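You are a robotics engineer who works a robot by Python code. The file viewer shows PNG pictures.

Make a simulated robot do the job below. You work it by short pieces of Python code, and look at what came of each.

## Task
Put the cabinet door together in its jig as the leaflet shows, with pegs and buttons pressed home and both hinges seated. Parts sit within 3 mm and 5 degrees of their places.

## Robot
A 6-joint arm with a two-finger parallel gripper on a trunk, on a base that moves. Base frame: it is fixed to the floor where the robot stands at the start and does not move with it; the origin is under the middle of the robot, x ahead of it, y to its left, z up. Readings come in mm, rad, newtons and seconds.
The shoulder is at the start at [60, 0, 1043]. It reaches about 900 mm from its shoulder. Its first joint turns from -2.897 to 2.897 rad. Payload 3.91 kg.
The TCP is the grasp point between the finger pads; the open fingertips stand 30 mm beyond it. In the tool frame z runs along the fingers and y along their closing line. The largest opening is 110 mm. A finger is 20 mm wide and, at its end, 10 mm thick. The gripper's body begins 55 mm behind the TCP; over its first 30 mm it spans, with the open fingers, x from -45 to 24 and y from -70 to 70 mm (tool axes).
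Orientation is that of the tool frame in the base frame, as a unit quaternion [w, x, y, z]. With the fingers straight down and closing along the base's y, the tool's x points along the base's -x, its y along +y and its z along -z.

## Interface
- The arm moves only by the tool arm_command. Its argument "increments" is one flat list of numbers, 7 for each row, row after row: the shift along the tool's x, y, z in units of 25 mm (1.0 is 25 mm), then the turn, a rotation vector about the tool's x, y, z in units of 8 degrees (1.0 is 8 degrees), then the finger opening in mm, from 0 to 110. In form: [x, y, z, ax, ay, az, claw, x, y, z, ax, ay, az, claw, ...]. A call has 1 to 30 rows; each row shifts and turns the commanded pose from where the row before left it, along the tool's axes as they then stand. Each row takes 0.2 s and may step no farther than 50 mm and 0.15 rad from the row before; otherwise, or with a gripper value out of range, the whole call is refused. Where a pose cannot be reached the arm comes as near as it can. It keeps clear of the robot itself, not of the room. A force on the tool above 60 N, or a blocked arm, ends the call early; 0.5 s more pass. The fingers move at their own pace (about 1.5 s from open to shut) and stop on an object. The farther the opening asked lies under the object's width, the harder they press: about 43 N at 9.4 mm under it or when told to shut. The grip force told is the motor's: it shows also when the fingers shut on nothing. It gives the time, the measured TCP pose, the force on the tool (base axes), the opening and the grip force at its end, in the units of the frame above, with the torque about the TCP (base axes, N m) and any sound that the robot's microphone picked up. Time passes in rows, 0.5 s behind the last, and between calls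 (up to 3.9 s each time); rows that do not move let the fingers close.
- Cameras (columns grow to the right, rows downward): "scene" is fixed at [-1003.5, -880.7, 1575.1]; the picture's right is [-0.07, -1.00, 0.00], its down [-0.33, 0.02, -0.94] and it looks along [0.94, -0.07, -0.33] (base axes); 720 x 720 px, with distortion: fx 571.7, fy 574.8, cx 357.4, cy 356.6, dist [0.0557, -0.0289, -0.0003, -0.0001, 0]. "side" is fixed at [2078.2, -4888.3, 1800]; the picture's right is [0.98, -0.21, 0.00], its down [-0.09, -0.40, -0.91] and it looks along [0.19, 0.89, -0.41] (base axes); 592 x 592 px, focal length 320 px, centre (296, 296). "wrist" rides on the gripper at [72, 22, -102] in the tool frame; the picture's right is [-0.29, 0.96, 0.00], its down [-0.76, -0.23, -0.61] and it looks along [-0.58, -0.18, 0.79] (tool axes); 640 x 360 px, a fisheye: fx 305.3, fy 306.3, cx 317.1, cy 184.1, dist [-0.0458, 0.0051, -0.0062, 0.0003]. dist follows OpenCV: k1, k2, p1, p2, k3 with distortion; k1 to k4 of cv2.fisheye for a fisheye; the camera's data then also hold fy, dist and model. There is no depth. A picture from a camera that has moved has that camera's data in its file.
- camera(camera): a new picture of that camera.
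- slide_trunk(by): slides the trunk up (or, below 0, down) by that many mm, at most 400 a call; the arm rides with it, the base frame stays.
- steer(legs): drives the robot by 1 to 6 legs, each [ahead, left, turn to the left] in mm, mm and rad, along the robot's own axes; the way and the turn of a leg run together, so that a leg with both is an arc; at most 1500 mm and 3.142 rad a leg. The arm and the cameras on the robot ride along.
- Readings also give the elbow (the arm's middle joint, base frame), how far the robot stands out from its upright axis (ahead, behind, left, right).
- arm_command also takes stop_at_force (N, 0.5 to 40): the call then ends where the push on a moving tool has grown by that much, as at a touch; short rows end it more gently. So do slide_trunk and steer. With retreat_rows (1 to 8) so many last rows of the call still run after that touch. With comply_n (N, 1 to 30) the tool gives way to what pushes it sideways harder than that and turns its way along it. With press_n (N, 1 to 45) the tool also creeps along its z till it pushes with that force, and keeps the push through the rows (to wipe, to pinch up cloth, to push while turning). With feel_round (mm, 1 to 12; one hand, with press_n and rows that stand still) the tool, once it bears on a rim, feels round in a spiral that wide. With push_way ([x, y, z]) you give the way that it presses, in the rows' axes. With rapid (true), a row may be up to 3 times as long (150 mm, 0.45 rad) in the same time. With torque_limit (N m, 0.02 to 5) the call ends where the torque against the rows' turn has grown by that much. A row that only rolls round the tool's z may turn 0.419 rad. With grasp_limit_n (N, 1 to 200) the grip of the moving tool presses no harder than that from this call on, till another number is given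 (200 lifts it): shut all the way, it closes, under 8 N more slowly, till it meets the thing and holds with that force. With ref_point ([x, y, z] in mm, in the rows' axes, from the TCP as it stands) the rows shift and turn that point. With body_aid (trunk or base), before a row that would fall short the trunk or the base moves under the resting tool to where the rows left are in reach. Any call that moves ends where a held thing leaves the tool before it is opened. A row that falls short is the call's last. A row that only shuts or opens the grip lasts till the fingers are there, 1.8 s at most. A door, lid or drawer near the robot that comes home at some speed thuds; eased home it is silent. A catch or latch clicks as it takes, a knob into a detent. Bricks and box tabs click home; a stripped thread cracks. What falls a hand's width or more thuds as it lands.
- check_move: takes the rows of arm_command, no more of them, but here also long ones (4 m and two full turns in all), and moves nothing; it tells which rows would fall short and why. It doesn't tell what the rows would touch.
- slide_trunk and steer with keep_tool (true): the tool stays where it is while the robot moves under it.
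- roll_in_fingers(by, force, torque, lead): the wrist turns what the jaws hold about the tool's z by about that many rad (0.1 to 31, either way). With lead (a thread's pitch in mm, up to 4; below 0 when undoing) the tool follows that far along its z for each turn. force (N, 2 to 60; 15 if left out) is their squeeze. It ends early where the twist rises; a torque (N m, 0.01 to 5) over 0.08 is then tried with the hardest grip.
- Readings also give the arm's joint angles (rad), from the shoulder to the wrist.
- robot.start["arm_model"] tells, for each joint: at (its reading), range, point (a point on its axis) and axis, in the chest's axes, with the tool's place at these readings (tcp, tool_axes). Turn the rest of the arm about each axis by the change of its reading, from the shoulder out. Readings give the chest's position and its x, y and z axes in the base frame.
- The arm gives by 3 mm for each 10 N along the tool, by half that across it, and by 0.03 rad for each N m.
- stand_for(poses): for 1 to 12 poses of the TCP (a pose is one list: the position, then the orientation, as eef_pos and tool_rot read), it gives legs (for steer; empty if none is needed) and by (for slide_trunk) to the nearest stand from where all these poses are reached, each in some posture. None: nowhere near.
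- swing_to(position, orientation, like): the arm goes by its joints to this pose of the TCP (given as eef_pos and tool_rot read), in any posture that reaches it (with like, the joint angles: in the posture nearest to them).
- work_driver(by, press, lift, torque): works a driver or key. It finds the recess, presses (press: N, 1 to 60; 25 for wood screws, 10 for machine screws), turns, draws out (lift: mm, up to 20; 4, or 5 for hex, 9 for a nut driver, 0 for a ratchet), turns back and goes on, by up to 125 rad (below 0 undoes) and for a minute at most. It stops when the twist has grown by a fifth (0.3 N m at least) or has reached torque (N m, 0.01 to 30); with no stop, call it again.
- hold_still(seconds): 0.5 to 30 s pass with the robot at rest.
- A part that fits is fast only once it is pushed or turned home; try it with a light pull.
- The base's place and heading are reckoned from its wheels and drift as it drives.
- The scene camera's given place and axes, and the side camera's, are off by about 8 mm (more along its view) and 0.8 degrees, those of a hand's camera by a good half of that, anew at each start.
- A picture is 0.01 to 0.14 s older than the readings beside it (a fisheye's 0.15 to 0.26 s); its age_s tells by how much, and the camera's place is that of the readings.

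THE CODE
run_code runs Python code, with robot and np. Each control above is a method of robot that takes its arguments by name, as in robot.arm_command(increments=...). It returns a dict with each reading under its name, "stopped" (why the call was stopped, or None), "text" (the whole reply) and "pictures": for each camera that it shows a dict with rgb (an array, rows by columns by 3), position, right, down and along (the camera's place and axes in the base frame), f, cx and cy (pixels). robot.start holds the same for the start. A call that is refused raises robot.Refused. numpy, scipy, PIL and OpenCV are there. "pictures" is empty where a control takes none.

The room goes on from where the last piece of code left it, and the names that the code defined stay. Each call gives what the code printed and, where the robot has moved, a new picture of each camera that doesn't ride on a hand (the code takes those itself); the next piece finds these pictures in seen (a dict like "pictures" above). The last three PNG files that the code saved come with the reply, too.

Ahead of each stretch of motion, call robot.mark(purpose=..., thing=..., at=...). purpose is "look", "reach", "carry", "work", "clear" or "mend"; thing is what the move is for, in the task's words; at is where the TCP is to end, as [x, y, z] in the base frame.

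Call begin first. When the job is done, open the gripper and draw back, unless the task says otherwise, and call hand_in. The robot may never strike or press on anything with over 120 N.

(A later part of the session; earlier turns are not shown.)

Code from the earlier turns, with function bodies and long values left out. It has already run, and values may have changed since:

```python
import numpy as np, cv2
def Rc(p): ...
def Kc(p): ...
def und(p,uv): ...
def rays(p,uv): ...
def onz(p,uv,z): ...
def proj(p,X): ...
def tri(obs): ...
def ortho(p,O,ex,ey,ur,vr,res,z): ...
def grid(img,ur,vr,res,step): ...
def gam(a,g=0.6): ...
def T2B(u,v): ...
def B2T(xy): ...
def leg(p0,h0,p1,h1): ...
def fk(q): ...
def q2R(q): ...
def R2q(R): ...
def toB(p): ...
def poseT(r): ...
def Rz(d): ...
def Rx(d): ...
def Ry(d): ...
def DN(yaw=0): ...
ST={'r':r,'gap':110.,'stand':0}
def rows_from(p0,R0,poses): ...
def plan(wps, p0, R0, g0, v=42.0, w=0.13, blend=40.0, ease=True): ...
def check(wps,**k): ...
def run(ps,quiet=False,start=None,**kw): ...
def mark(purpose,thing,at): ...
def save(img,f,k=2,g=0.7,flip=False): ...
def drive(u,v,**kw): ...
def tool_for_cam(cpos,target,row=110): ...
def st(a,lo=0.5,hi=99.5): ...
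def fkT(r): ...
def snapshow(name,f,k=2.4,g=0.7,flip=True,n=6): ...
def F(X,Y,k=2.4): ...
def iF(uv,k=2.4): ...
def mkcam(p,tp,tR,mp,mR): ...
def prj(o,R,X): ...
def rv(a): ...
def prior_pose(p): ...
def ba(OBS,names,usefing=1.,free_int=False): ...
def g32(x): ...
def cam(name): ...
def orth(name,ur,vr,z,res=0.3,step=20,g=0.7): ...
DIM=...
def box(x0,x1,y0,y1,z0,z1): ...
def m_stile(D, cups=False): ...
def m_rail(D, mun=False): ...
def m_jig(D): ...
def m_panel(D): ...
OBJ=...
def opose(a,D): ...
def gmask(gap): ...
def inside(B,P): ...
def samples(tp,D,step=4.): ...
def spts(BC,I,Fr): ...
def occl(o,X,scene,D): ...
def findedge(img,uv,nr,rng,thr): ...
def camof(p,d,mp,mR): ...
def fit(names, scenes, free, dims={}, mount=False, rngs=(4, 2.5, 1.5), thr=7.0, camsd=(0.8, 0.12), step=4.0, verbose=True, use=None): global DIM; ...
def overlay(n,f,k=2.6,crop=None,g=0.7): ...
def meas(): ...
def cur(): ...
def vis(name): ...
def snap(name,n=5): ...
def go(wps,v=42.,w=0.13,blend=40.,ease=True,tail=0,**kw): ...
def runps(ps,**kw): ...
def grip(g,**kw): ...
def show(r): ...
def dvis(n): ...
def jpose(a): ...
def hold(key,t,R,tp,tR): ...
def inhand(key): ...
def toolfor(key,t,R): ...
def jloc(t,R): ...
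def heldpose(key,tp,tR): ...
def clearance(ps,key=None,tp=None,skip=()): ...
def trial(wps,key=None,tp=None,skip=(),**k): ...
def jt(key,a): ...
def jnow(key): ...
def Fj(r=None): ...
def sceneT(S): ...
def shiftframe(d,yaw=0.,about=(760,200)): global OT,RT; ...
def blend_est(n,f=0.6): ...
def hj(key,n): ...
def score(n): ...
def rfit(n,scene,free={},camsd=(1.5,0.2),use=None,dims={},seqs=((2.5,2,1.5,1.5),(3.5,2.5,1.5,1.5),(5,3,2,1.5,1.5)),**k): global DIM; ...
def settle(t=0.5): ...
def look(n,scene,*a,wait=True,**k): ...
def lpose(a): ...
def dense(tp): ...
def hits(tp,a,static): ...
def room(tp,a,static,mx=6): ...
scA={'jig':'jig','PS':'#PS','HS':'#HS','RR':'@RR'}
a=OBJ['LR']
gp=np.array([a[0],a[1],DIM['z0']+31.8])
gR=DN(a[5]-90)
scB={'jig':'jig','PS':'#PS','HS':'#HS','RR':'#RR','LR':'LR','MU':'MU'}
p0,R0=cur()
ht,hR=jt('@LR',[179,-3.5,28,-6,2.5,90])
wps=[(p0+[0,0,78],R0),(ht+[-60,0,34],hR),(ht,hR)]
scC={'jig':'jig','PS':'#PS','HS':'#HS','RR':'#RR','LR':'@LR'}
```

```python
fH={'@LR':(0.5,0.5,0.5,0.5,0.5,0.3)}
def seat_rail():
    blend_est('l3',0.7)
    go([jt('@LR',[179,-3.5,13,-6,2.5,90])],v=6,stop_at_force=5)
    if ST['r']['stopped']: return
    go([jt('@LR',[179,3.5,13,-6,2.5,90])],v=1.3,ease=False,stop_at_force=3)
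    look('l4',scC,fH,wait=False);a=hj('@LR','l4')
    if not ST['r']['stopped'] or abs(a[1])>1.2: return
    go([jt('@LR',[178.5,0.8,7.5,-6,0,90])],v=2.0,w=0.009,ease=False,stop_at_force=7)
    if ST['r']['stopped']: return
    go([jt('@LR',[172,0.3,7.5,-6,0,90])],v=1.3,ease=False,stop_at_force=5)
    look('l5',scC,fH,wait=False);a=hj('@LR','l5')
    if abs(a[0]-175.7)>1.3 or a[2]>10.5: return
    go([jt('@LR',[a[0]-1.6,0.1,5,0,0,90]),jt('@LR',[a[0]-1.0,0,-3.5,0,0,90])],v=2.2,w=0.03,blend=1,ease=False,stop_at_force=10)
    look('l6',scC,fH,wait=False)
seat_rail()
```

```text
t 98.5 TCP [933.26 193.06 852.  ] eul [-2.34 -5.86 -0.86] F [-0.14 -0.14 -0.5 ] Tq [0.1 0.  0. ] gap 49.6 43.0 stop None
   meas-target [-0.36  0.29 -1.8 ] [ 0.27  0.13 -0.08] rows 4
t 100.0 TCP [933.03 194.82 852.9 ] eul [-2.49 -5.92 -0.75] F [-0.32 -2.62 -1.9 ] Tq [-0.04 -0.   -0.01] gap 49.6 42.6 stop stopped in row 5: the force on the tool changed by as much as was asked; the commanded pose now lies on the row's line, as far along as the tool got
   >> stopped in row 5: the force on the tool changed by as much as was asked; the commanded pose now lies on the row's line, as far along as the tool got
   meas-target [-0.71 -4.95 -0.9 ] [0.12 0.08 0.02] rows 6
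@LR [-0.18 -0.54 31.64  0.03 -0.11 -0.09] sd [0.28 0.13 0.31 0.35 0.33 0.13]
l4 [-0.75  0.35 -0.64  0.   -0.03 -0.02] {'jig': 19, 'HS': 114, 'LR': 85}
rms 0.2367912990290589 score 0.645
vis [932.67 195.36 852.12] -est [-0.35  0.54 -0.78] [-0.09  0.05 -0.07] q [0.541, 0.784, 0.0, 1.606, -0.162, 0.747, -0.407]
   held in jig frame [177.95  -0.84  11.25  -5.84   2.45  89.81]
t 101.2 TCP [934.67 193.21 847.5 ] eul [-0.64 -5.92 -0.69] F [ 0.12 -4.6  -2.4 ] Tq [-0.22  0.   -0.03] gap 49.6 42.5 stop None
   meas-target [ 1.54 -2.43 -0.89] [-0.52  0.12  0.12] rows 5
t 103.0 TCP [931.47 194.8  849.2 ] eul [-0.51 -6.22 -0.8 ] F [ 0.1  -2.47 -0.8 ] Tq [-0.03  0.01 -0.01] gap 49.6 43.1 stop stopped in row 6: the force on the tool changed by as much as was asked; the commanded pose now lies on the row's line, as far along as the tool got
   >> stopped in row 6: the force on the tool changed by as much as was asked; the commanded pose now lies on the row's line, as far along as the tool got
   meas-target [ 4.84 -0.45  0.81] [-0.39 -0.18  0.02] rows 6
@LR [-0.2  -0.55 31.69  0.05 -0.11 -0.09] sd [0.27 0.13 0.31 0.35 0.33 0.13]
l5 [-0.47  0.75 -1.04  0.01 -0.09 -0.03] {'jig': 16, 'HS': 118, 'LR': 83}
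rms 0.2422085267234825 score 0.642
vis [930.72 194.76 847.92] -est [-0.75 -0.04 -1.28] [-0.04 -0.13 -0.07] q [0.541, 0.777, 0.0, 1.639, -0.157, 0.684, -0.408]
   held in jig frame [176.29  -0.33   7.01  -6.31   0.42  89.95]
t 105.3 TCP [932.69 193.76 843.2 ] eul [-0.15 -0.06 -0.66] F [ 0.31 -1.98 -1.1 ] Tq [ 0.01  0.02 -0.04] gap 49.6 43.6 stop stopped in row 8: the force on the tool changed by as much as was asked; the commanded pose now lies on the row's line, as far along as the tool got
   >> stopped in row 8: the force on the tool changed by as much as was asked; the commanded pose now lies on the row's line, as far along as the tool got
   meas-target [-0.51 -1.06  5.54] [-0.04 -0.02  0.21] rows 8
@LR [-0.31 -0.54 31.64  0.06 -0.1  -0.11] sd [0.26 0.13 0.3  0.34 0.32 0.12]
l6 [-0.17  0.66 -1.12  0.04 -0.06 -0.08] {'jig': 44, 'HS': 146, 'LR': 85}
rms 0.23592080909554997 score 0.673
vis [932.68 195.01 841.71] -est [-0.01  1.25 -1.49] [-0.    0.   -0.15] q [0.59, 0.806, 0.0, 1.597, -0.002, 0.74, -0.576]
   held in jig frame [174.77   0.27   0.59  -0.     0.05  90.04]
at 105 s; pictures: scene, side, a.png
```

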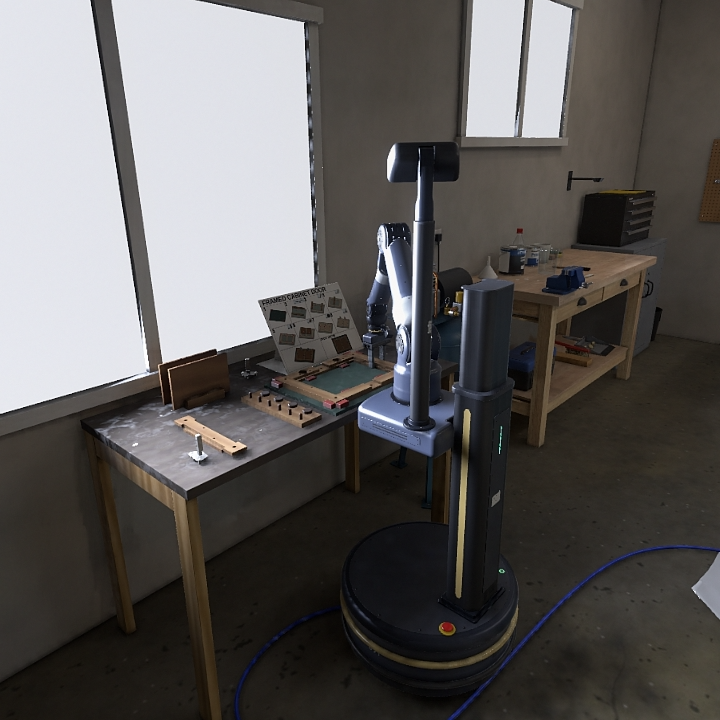

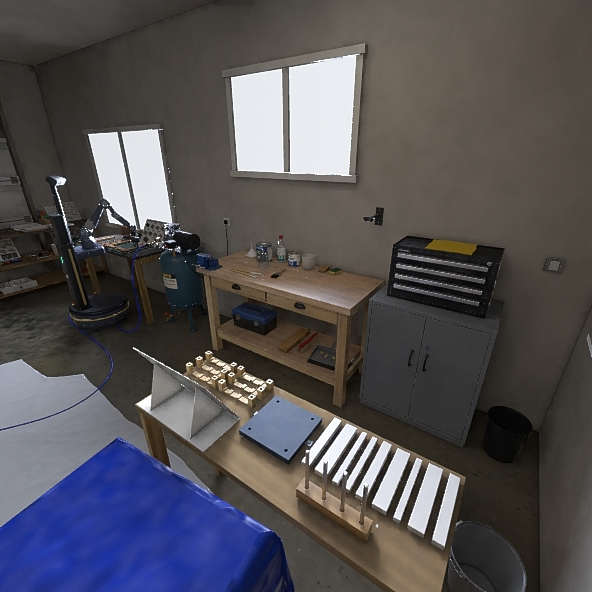

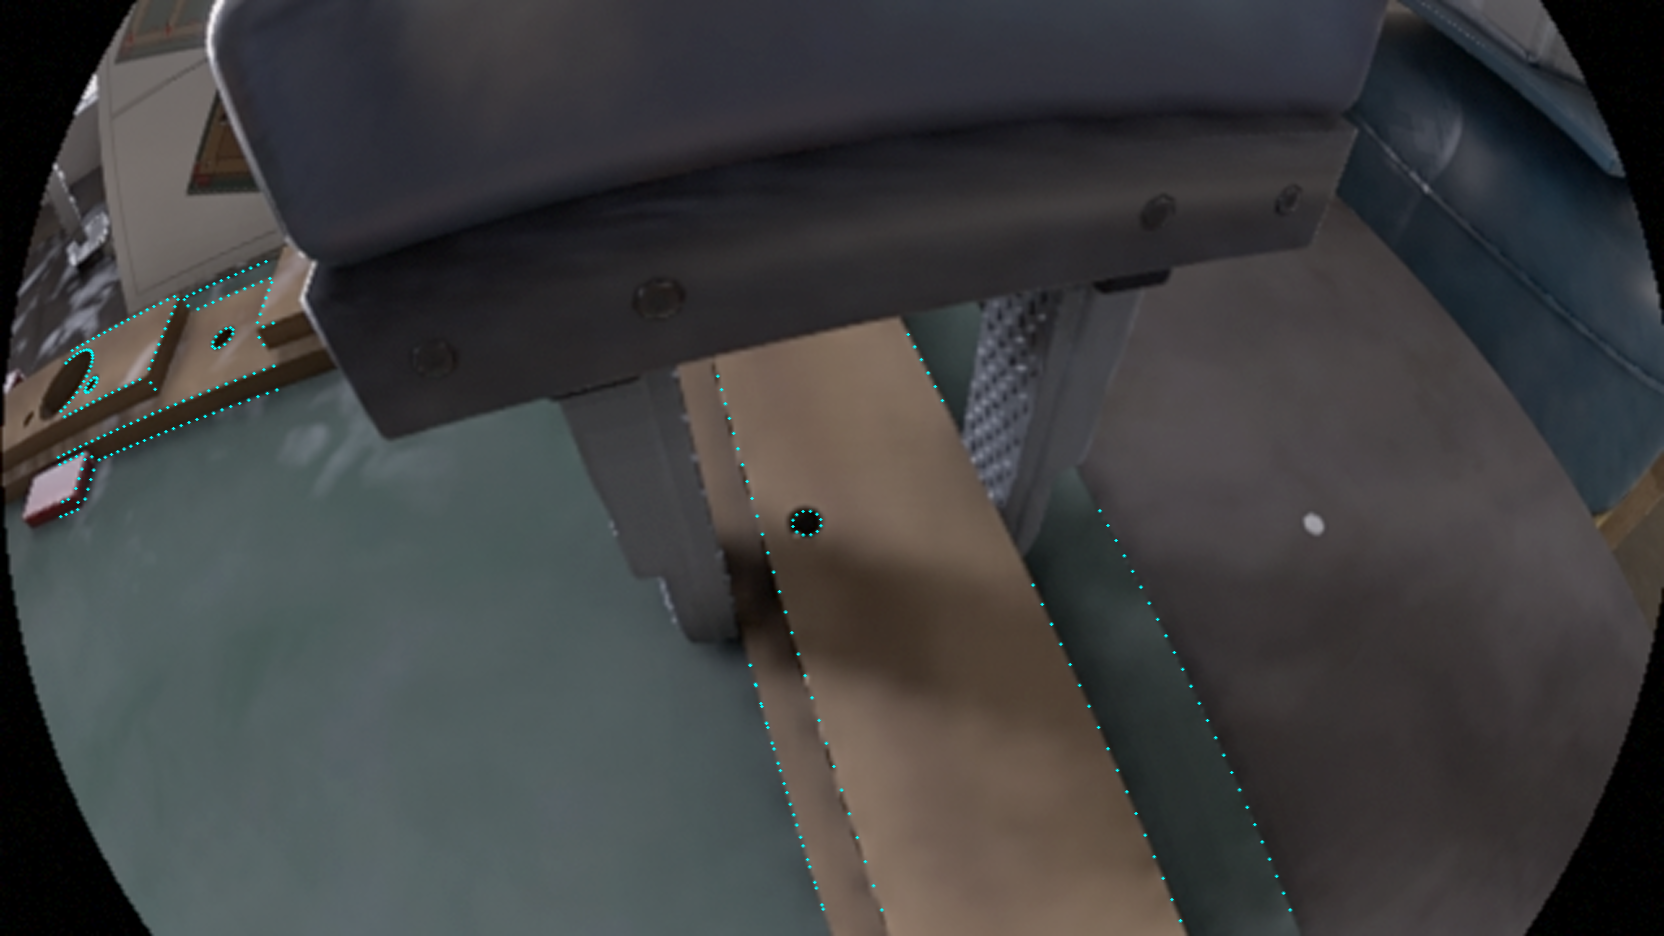

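```python
OBJ['#LR']=[174.8,0.1,0,0,0,90]
p0,R0=cur()
mark('clear','the second rail',p0+[0,0,60]);grip(66)
a=OBJ['MU'];gp=np.array([a[0],a[1],DIM['z0']+31.8]);gR=DN(a[5]-90)
mark('reach','the middle bar',gp)
go([(p0+[0,0,65],R0,66),((760,190,975),gR)])
scD={'jig':'jig','PS':'#PS','HS':'#HS','RR':'#RR','LR':'#LR','MU':'MU'}
look('m0',scD,{k:(0.4,0.4,0.7,0,0.2,0.15) for k in('#RR','#LR','#HS','#PS')},f='b.png');blend_est('m0')
wps=[((330,198,940),gR),(gp+[10,0,72],gR,66),(gp+[0,0,28],gR,66)];trial(wps)
go(wps)
look('m1',{'MU':'MU'})
```

```text
t 105.9 TCP [934.14 196.25 841.8 ] eul [-0.02  0.26 -0.81] F [-0.28  0.14  2.  ] Tq [ 0.03  0.01 -0.02] gap 65.7 0.0 stop None
   >> mean force: [-0.9, -0.57, 0.29]
   meas-target [1.46 1.24 0.09] [0.13 0.32 0.  ] rows 1
t 108.4 TCP [763.36 190.21 974.3 ] eul [ 0.36 -0.02 -1.28] F [-0.15  0.56  0.5 ] Tq [ 0.03  0.   -0.04] gap 65.5 0.0 stop None
   meas-target [ 3.36  0.21 -0.7 ] [ 0.36 -0.03  0.33] rows 7
#RR [-174.75   -0.14    0.74    0.      0.07  -89.96] sd [0.27 0.29 0.45 0.   0.16 0.11]
#LR [174.69   0.14   0.56   0.     0.06  90.02] sd [0.31 0.23 0.43 0.   0.15 0.12]
#HS [ -0.09 124.85   0.43   0.     0.02 179.99] sd [0.24 0.27 0.38 0.   0.14 0.11]
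#PS [   0.01 -124.92   -0.01    0.     -0.      0.02] sd [0.39 0.32 0.67 0.   0.2  0.13]
m0 [-0.51  0.92 -1.08  0.01  0.16  0.01] {'jig': 202, 'PS': 22, 'HS': 264, 'RR': 198, 'LR': 196}
rms 0.22491368971821457 score 0.603
vis [762.42 191.38 973.48] -est [ 2.42  1.38 -1.52] [0.34 0.15 0.33] q [0.211, 0.391, 0.0, 1.772, 0.002, 0.974, -0.192]
clearance {'panels': (191, 14), 'hingeA': (36, 15), 'hingeB': (258, 7), 'pegs': (74, 10), 'chest': (220, 5), 'armbase': (190, 0), 'leaflet': (234, 3)}
16 every row is in reach
t 113.2 TCP [180.22 199.21 861.2 ] eul [ 0.23  0.28 -1.68] F [-0.07 -0.5  -0.3 ] Tq [ 0.01 -0.04 -0.01] gap 65.5 0.1 stop None
   meas-target [-0.66 -1.04  3.18] [ 0.24  0.27 -0.07] rows 16
m1 [-1.11  0.82  0.67  0.05 -0.05 -0.13] {'MU': 214}
rms 0.24411611589890755 score 0.881
vis [178.89 200.07 861.52] -est [-1.98 -0.19  3.5 ] [ 0.3   0.25 -0.26] q [-0.932, 1.162, 0.0, 0.771, -0.002, 1.199, 0.962]
at 114 s; pictures: scene, side, b.png, a.png
```

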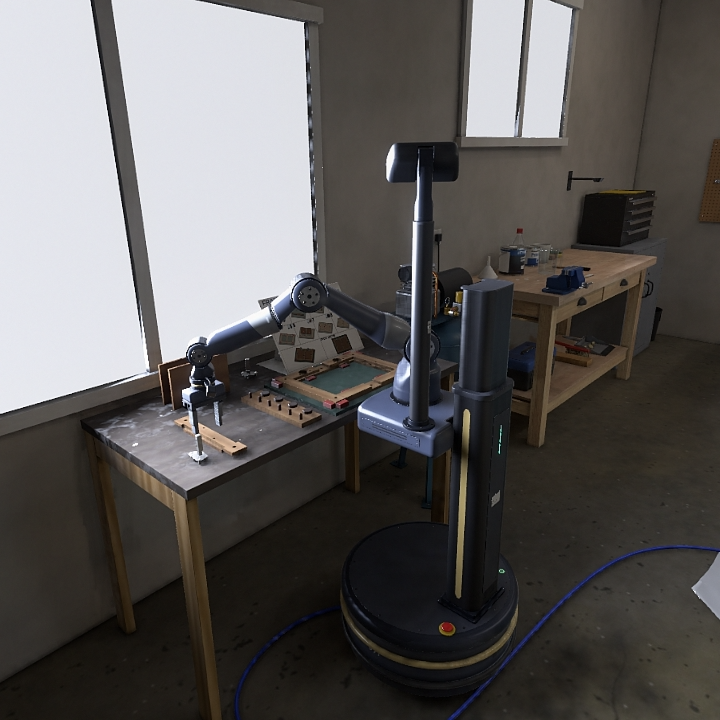

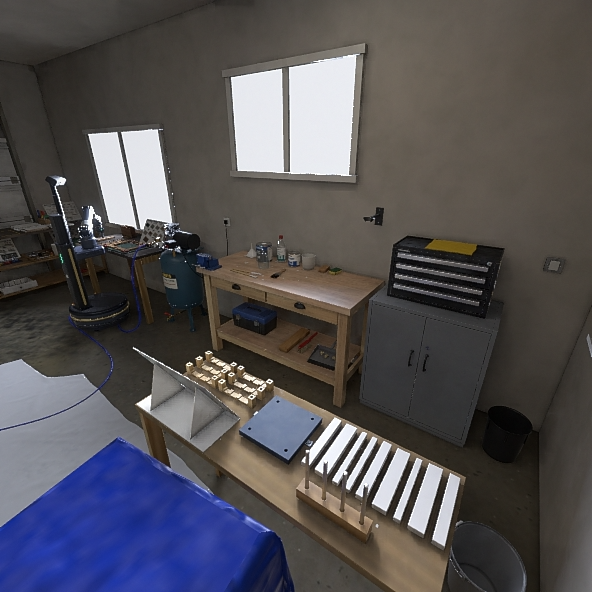

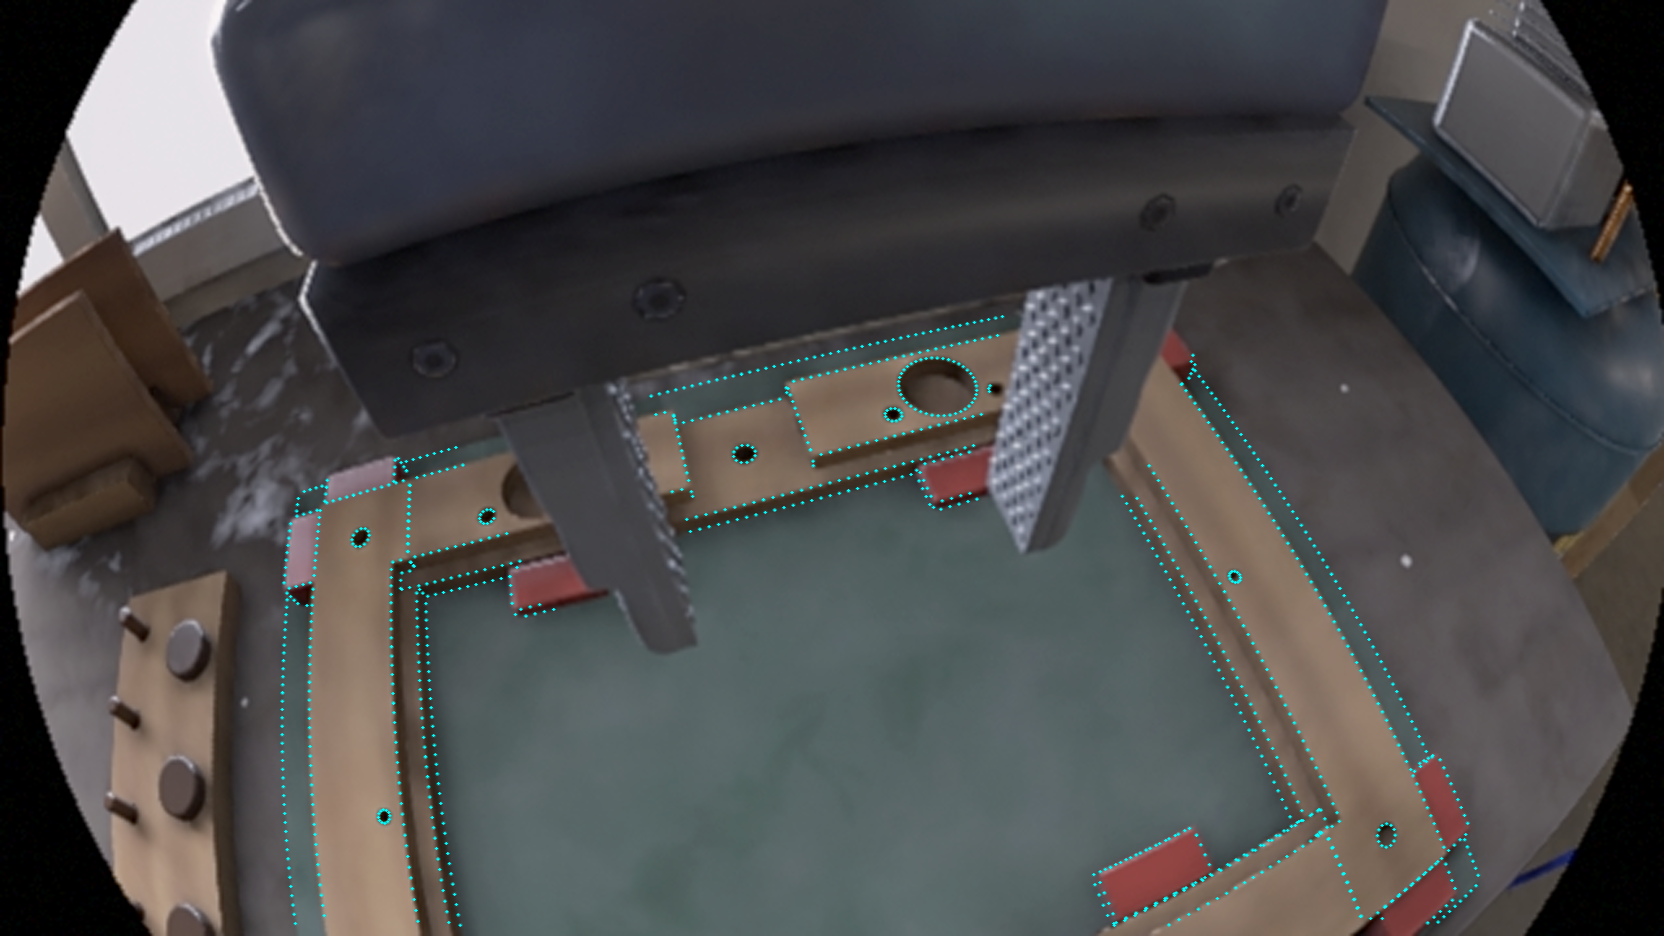

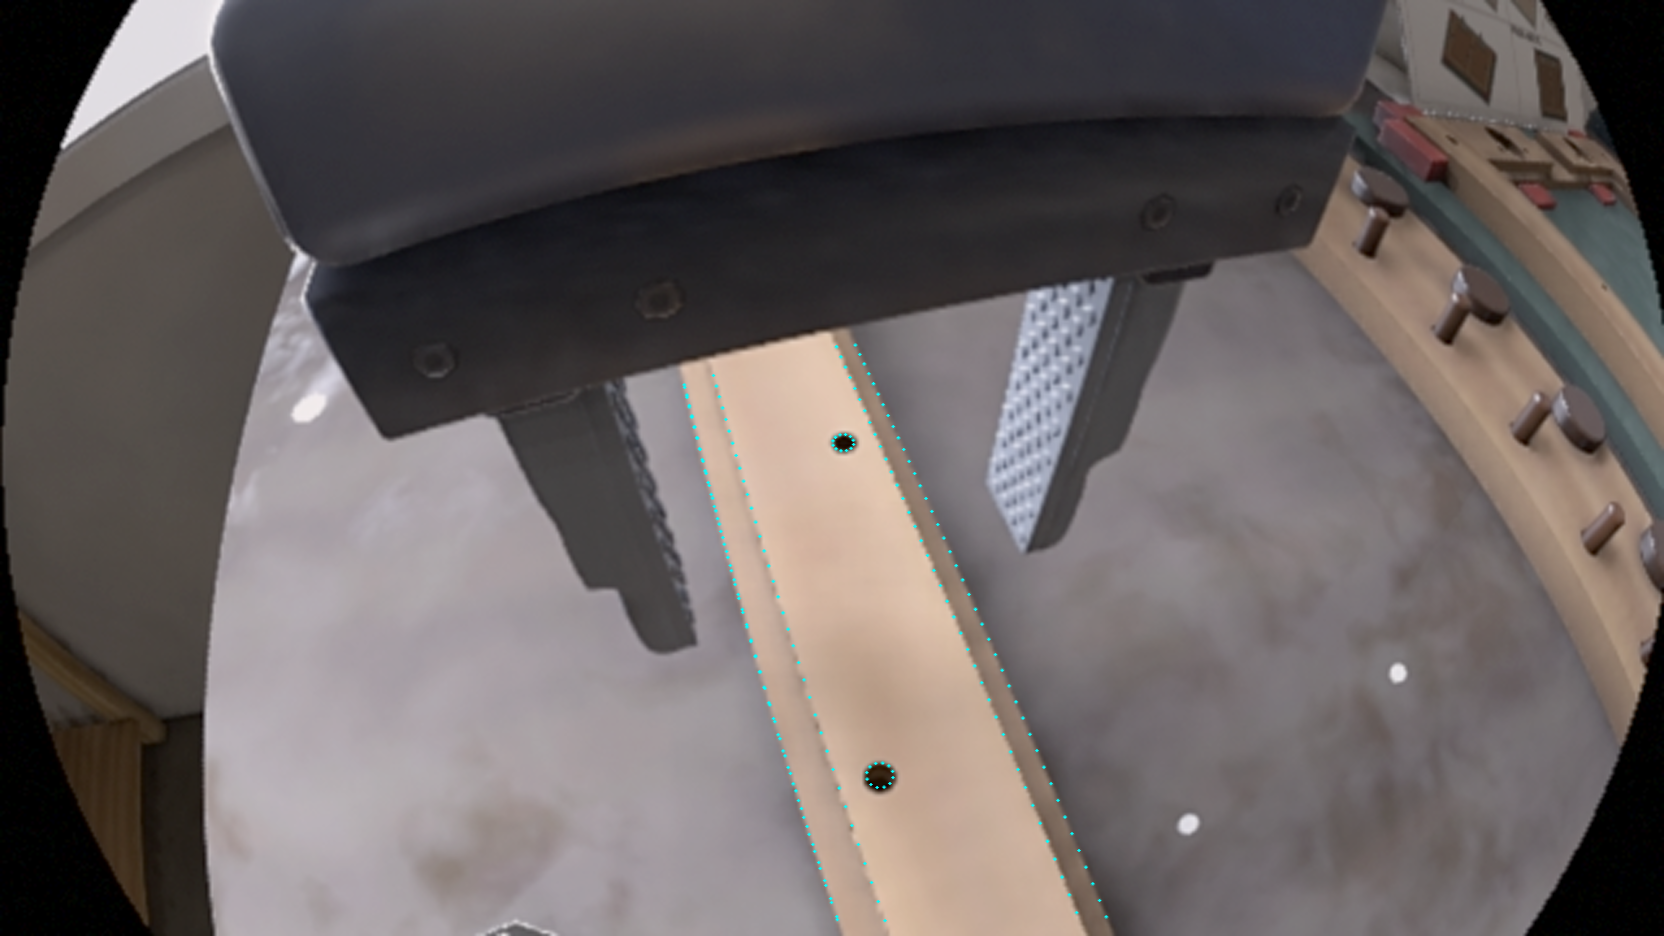

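```python
blend_est('m1',0.75)
go([(gp,gR,66)],v=10)
grip(0)
hold('@MU',*opose(OBJ['MU'],DIM),*cur())
p=snap('m2');rfit('m2',{'MU':'@MU'},{'@MU':(1.5,1,1.5,0.3,0.3,0.3)},camsd=(0,0));overlay('m2','b.png')
stat={'jig':[0]*6,'PS':[0,-125,0,0,0,0],'HS':[0,125,0,0,0,180]}
for a in([4,-3.5,15.3,-8,3,90],[4,-3.5,17,-8,3,90],[4,0,8.5,-8,0,90]): print(a,room('MU',a,stat))
p0,R0=cur()
ht,hR=jt('@MU',[4,-3.5,30,-8,3,90])
wps=[(p0+[0,0,78],R0),(ht+[-60,0,34],hR),(ht,hR)];trial(wps,'@MU','MU',v=42,w=0.11)
mark('carry','the middle bar',ht-[0,0,30])
go(wps,v=42,w=0.11)
scE={'jig':'jig','PS':'#PS','HS':'#HS','RR':'#RR','LR':'#LR','MU':'@MU'};fM={'@MU':(0.5,0.5,0.5,0.5,0.5,0.3)}
for k in('#RR','#LR','#HS','#PS'): OBJ[k][2]=0.3;OBJ[k][4]=0
look('m3',scE,fM)
```

```text
t 115.1 TCP [182.76 199.39 829.1 ] eul [-0.15 -0.07 -1.79] F [0.28 0.   0.6 ] Tq [ 0.03  0.06 -0.01] gap 65.5 0.0 stop None
   meas-target [ 1.89 -0.87 -0.92] [-0.15 -0.06 -0.18] rows 5
t 116.1 TCP [182.69 199.45 829.2 ] eul [-0.08 -0.21 -1.39] F [ 0.5  -0.07  0.5 ] Tq [-0.08  0.05  0.05] gap 49.6 43.0 stop None
   >> mean force: [0.03, -0.15, 0.18]
   meas-target [ 1.82 -0.8  -0.82] [-0.09 -0.21  0.22] rows 1
@MU [-0.23 -0.5  32.14  0.16 -0.03 -0.18] sd [0.24 0.09 0.26 0.22 0.21 0.09]
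m2 [0. 0. 0. 0. 0. 0.] {'MU': 122}
rms 0.2834977818460153 score 0.823
[4, -3.5, 15.3, -8, 3, 90] {'+x': 6.0, '-x': 3.25, '+y': 4.0, '-y': 6.0, 'dn': 1.5}
[4, -3.5, 17, -8, 3, 90] {'+x': 6.0, '-x': 3.5, '+y': 4.0, '-y': 6.0, 'dn': 3.0}
[4, 0, 8.5, -8, 0, 90] {'+x': 6.0, '-x': 2.75, '+y': 0.5, '-y': 0.5, 'dn': 2.5}
clearance {'panels': (84, 2), 'hingeA': (17, 0), 'hingeB': (123, 10), 'pegs': (31, 9), 'chest': (94, 14), 'armbase': (139, 14), 'leaflet': (62, 16)}
17 every row is in reach
t 120.5 TCP [759.27 195.75 868.8 ] eul [-3.11 -8.02 -0.46] F [ 0.2   0.64 -0.8 ] Tq [ 0.02 -0.01  0.  ] gap 49.6 42.5 stop None
   meas-target [ 1.85 -0.12 -2.38] [-0.04  0.13  0.09] rows 17
@MU [-0.26 -0.56 32.21  0.29  0.01 -0.2 ] sd [0.24 0.12 0.28 0.34 0.29 0.1 ]
m3 [-0.9   0.77 -0.45  0.05  0.12 -0.01] {'jig': 147, 'PS': 30, 'HS': 10, 'RR': 179, 'LR': 188, 'MU': 109}
rms 0.2744630312887587 score 0.598
vis [758.17 196.65 869.09] -est [ 0.75  0.78 -2.09] [0.04 0.26 0.05] q [0.119, 0.646, 0.0, 1.81, -0.216, 0.735, 0.058]
   held in jig frame [ 4.66 -2.65 27.82 -7.62  2.98 89.82]
at 121 s; pictures: scene, side, b.png, a.png
```

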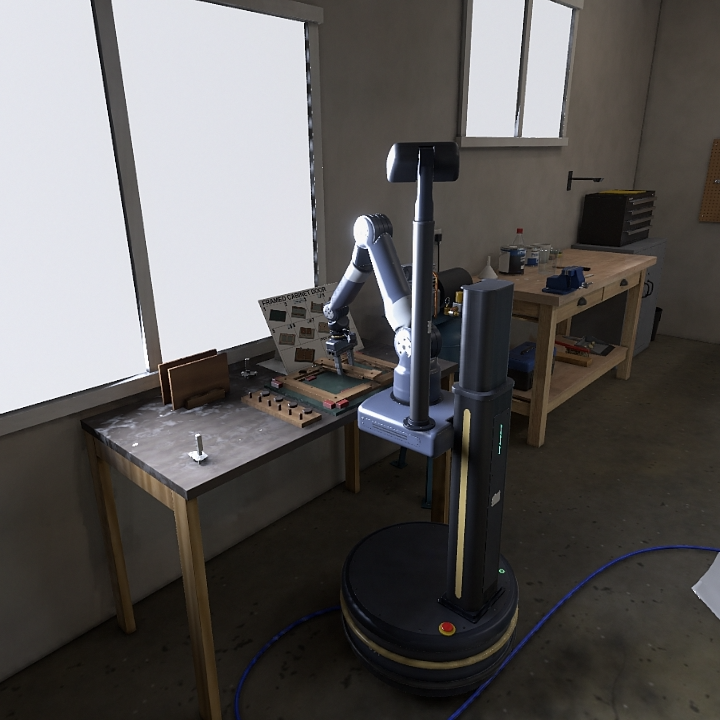

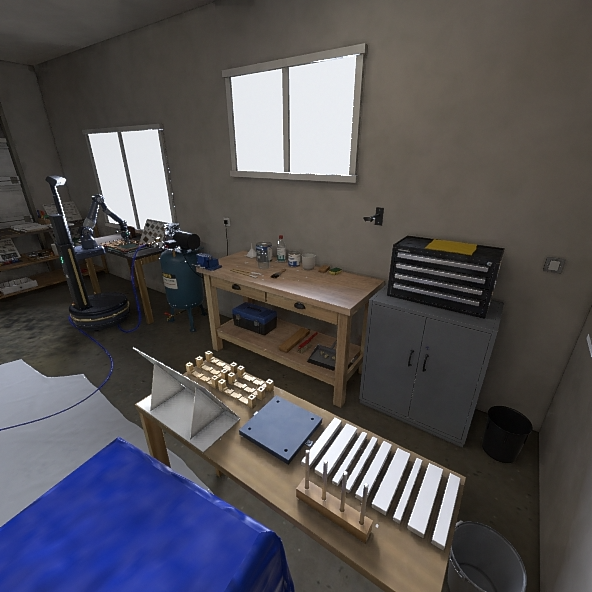

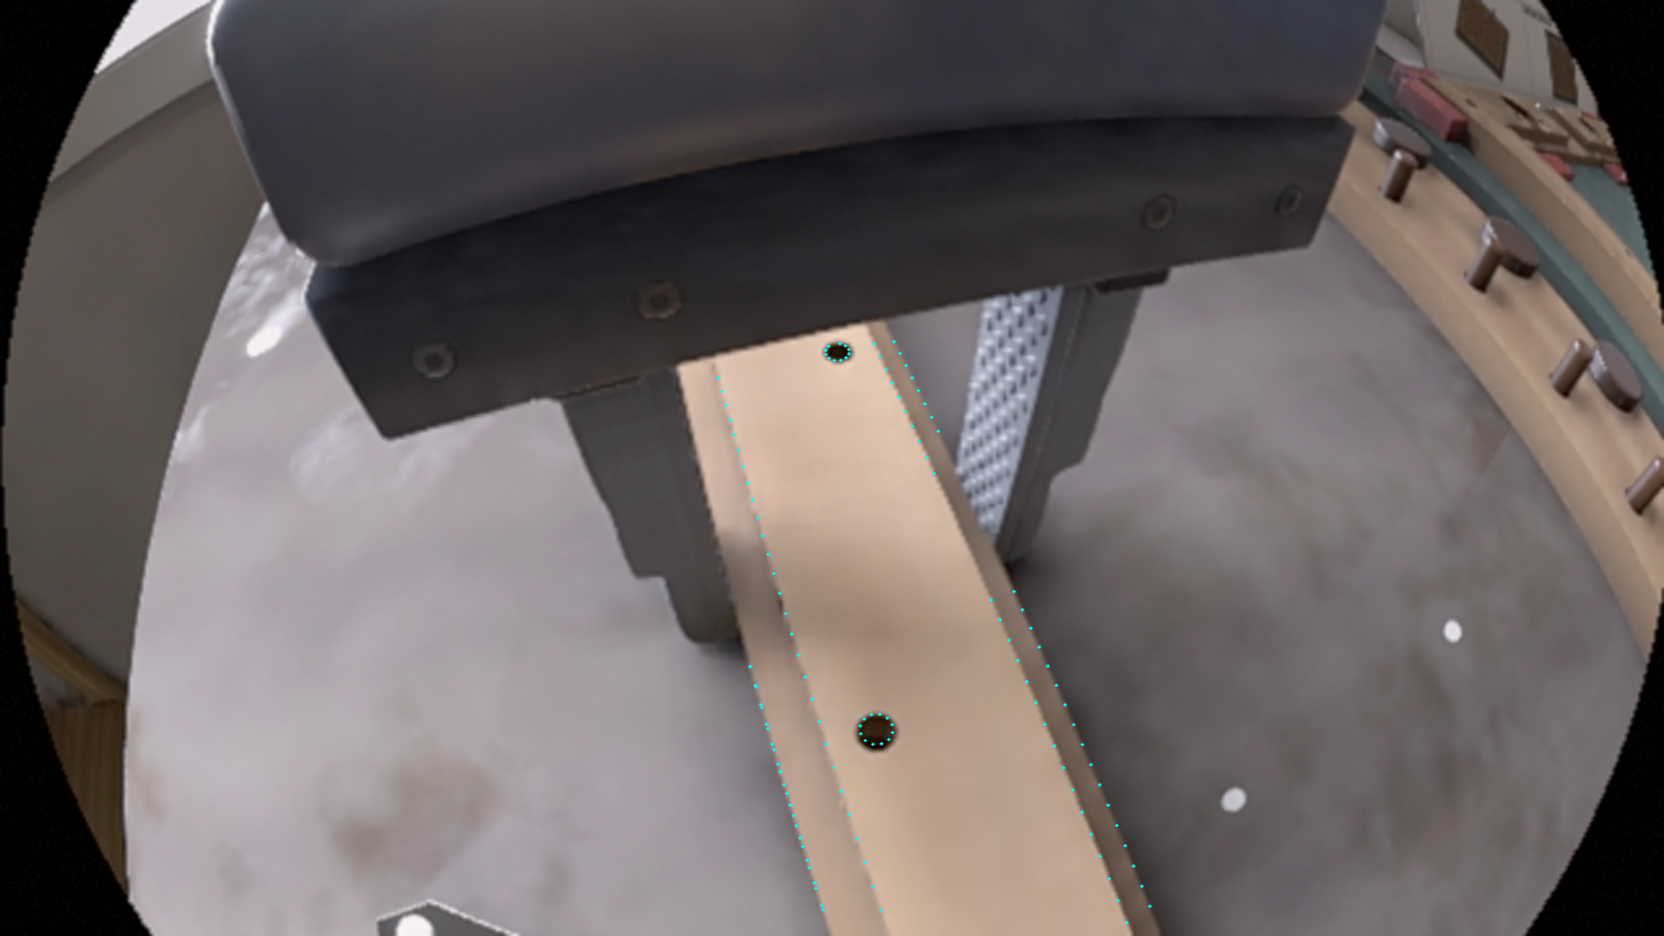

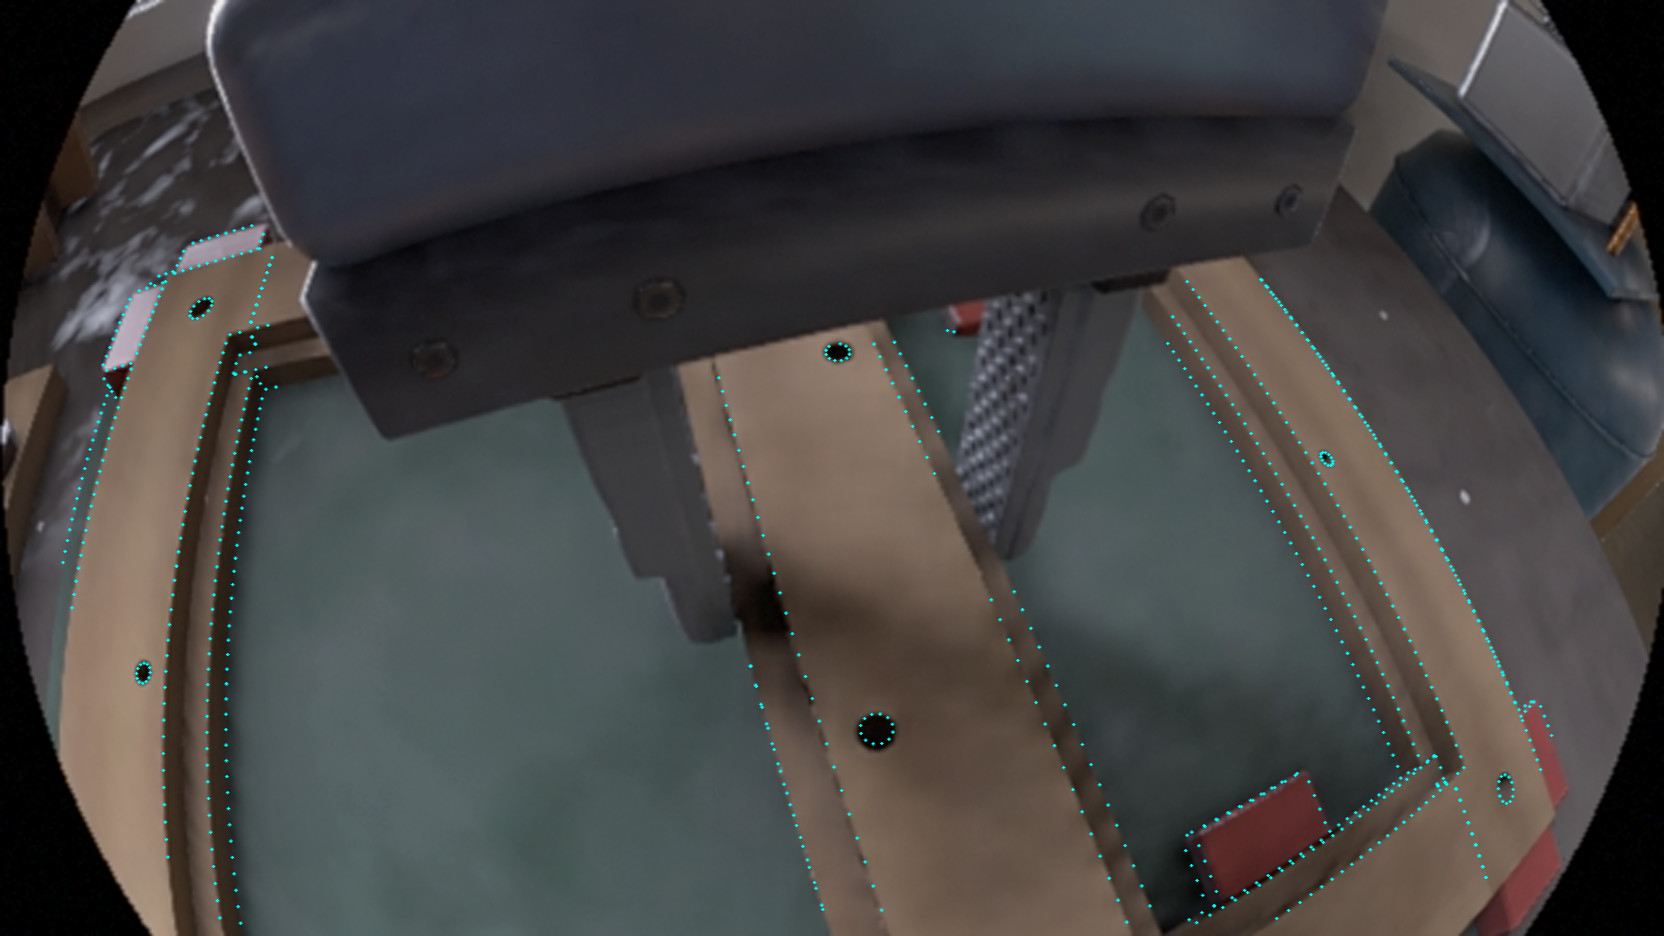

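```python
def seat_mu():
    blend_est('m3',0.7)
    go([jt('@MU',[4,-3.5,16,-8,3,90])],v=6,stop_at_force=5)
    if ST['r']['stopped']: return
    go([jt('@MU',[4,3.5,16,-8,3,90])],v=1.3,ease=False,stop_at_force=3)
    st_=ST['r']['stopped'];look('m4',scE,fM,wait=False);a=hj('@MU','m4')
    if not st_ or abs(a[1])>1.2: return
    go([jt('@MU',[4,0.8,9,-8,0,90])],v=2.0,w=0.009,ease=False,stop_at_force=7)
    if ST['r']['stopped']: return
    go([jt('@MU',[-3,0.3,9,-8,0,90])],v=1.3,ease=False,stop_at_force=5)
    look('m5',scE,fM,wait=False);a=hj('@MU','m5')
    if abs(a[0]-1.1)>1.3 or a[2]>11.5: return
    go([jt('@MU',[a[0]-1.8,0.1,6.5,0,0,90]),jt('@MU',[-0.1,0,-3.5,0,0,90])],v=2.2,w=0.03,blend=1,ease=False,stop_at_force=10)
    look('m6',scE,fM,wait=False)
seat_mu()
```

```text
t 122.2 TCP [757.07 196.22 858.3 ] eul [-3.18 -8.5  -0.51] F [-0.42 -0.57 -1.1 ] Tq [-0.01 -0.   -0.01] gap 49.6 42.8 stop None
   meas-target [-0.21  0.4   1.06] [-0.13 -0.22 -0.  ] rows 4
t 123.9 TCP [757.31 200.18 859.1 ] eul [-3.29 -8.45 -0.4 ] F [ 0.88 -2.54 -1.6 ] Tq [-0.11  0.02  0.03] gap 49.6 42.4 stop stopped in row 6: the force on the tool changed by as much as was asked; the commanded pose now lies on the row's line, as far along as the tool got
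   >> stopped in row 6: the force on the tool changed by as much as was asked; the commanded pose now lies on the row's line, as far along as the tool got
   meas-target [-0.09 -2.64  1.86] [-0.24 -0.17  0.1 ] rows 6
@MU [-0.25 -0.57 32.25  0.34  0.06 -0.22] sd [0.24 0.12 0.28 0.34 0.28 0.1 ]
m4 [-0.86  0.75 -1.34  0.06  0.05 -0.05] {'jig': 68, 'PS': 33, 'HS': 12, 'RR': 168, 'LR': 182, 'MU': 109}
rms 0.2907086786717598 score 0.563
vis [756.28 200.69 858.  ] -est [-1.03  0.51 -1.1 ] [ 0.02  0.05 -0.13] q [0.108, 0.682, 0.0, 1.796, -0.234, 0.721, 0.084]
   held in jig frame [ 3.01  1.22 16.75 -8.09  3.26 89.73]
at 124 s; pictures: scene, side, a.png
```

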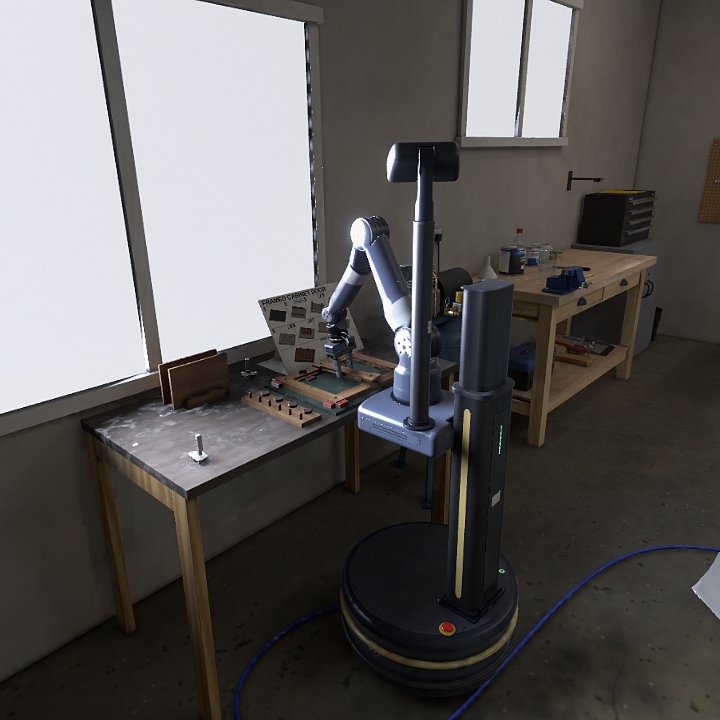

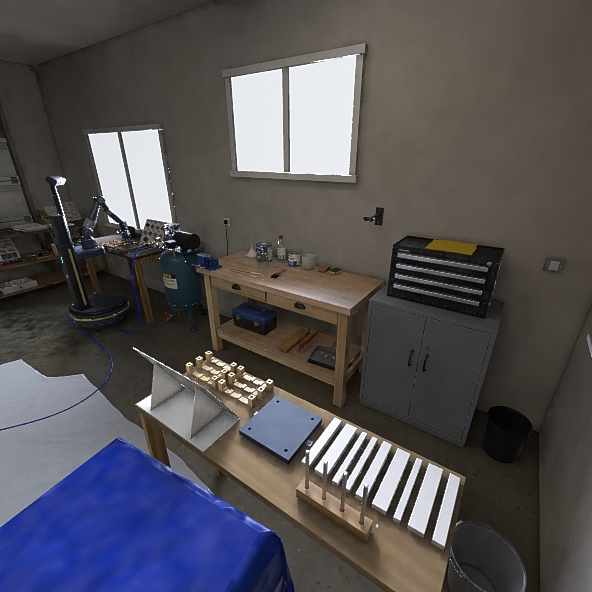

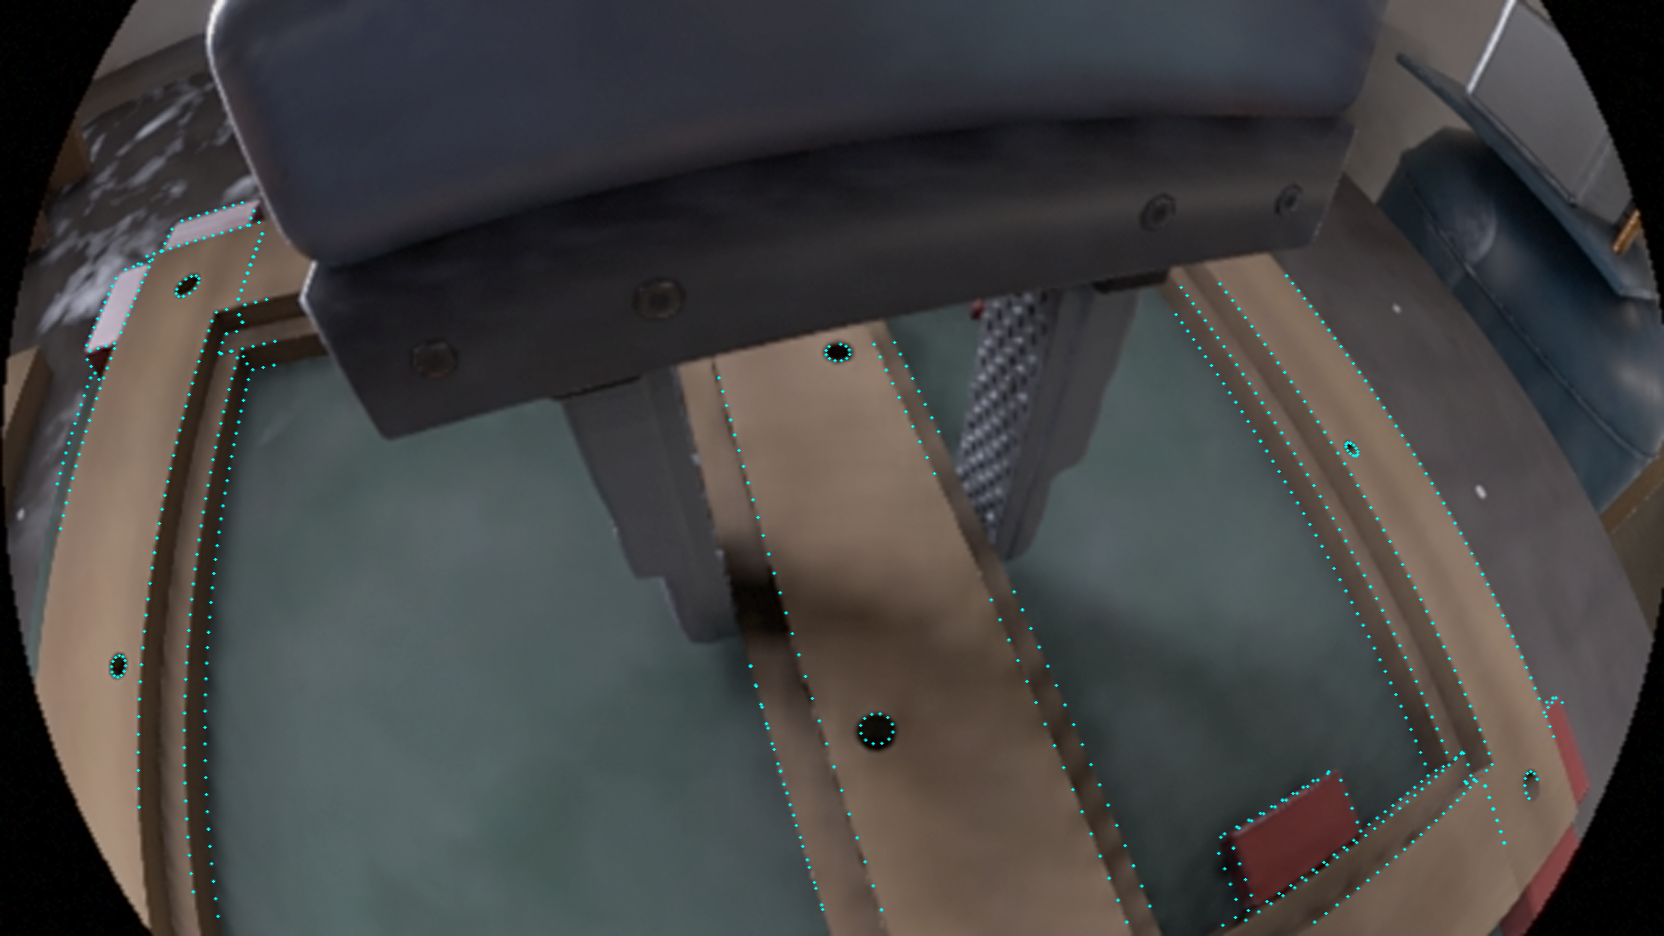

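```python
def seat_mu2():
    go([jt('@MU',[3.8,1.0,9,-8,0,90])],v=2.0,w=0.009,ease=False,stop_at_force=7)
    if ST['r']['stopped']: return
    go([jt('@MU',[-3,0.5,9,-8,0,90])],v=1.3,ease=False,stop_at_force=5)
    look('m5',scE,fM,wait=False);a=hj('@MU','m5')
    if abs(a[0]-1.1)>1.3 or a[2]>11.5: return
    go([jt('@MU',[a[0]-1.8,0.1,6.5,0,0,90]),jt('@MU',[-0.1,0,-3.5,0,0,90])],v=2.2,w=0.03,blend=1,ease=False,stop_at_force=10)
    look('m6',scE,fM,wait=False)
seat_mu2()
```

```text
t 125.7 TCP [758.04 198.35 851.1 ] eul [ 0.24 -8.37 -0.81] F [ 1.01 -2.11 -1.7 ] Tq [-0.08  0.01 -0.05] gap 49.6 42.2 stop None
   meas-target [ 0.95 -0.27  0.8 ] [ 0.21 -0.04 -0.04] rows 7
t 127.5 TCP [755.57 197.97 853.  ] eul [ 0.12 -8.33 -0.69] F [-0.21  0.21 -1.6 ] Tq [ 0.02 -0.01  0.01] gap 49.6 42.2 stop stopped in row 6: the force on the tool changed by as much as was asked; the commanded pose now lies on the row's line, as far along as the tool got
   >> stopped in row 6: the force on the tool changed by as much as was asked; the commanded pose now lies on the row's line, as far along as the tool got
   meas-target [ 5.29 -0.27  2.7 ] [0.1  0.01 0.06] rows 6
@MU [-0.24 -0.57 32.28  0.35  0.11 -0.21] sd [0.24 0.12 0.28 0.35 0.29 0.1 ]
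m5 [-0.95  0.89 -1.72  0.08  0.13  0.01] {'jig': 79, 'PS': 32, 'HS': 12, 'RR': 166, 'LR': 179, 'MU': 107}
rms 0.3025777127709751 score 0.58
vis [754.97 198.61 851.12] -est [-0.6   0.64 -1.88] [0.11 0.11 0.01] q [0.112, 0.675, 0.0, 1.847, -0.251, 0.616, 0.105]
   held in jig frame [ 1.61  1.06  9.78 -7.87 -0.16 90.07]
t 130.2 TCP [758.54 198.29 842.1 ] eul [-0.09 -0.83 -0.77] F [ 3.88  1.1  -0.4 ] Tq [ 0.01 -0.01  0.01] gap 49.6 42.7 stop stopped in row 10: the force on the tool changed by as much as was asked; the commanded pose now lies on the row's line, as far along as the tool got
   >> stopped in row 10: the force on the tool changed by as much as was asked; the commanded pose now lies on the row's line, as far along as the tool got
   meas-target [0.89 0.69 3.85] [-0.2  -0.48 -0.02] rows 10
@MU [-0.21 -0.59 32.29  0.35  0.1  -0.23] sd [0.24 0.13 0.28 0.36 0.29 0.11]
m6 [-1.14  0.89 -0.9   0.01  0.13  0.03] {'jig': 86, 'PS': 41, 'HS': 6, 'RR': 174, 'LR': 143, 'MU': 108}
rms 0.328104811207178 score 0.579
vis [757.55 197.99 841.81] -est [-0.99 -0.29 -0.29] [-0.07  0.12  0.04] q [0.187, 0.7, 0.0, 1.831, -0.024, 0.609, -0.154]
   held in jig frame [ 0.02  0.22  0.06 -0.36  0.25 90.  ]
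at 130 s; pictures: scene, side, a.png
```

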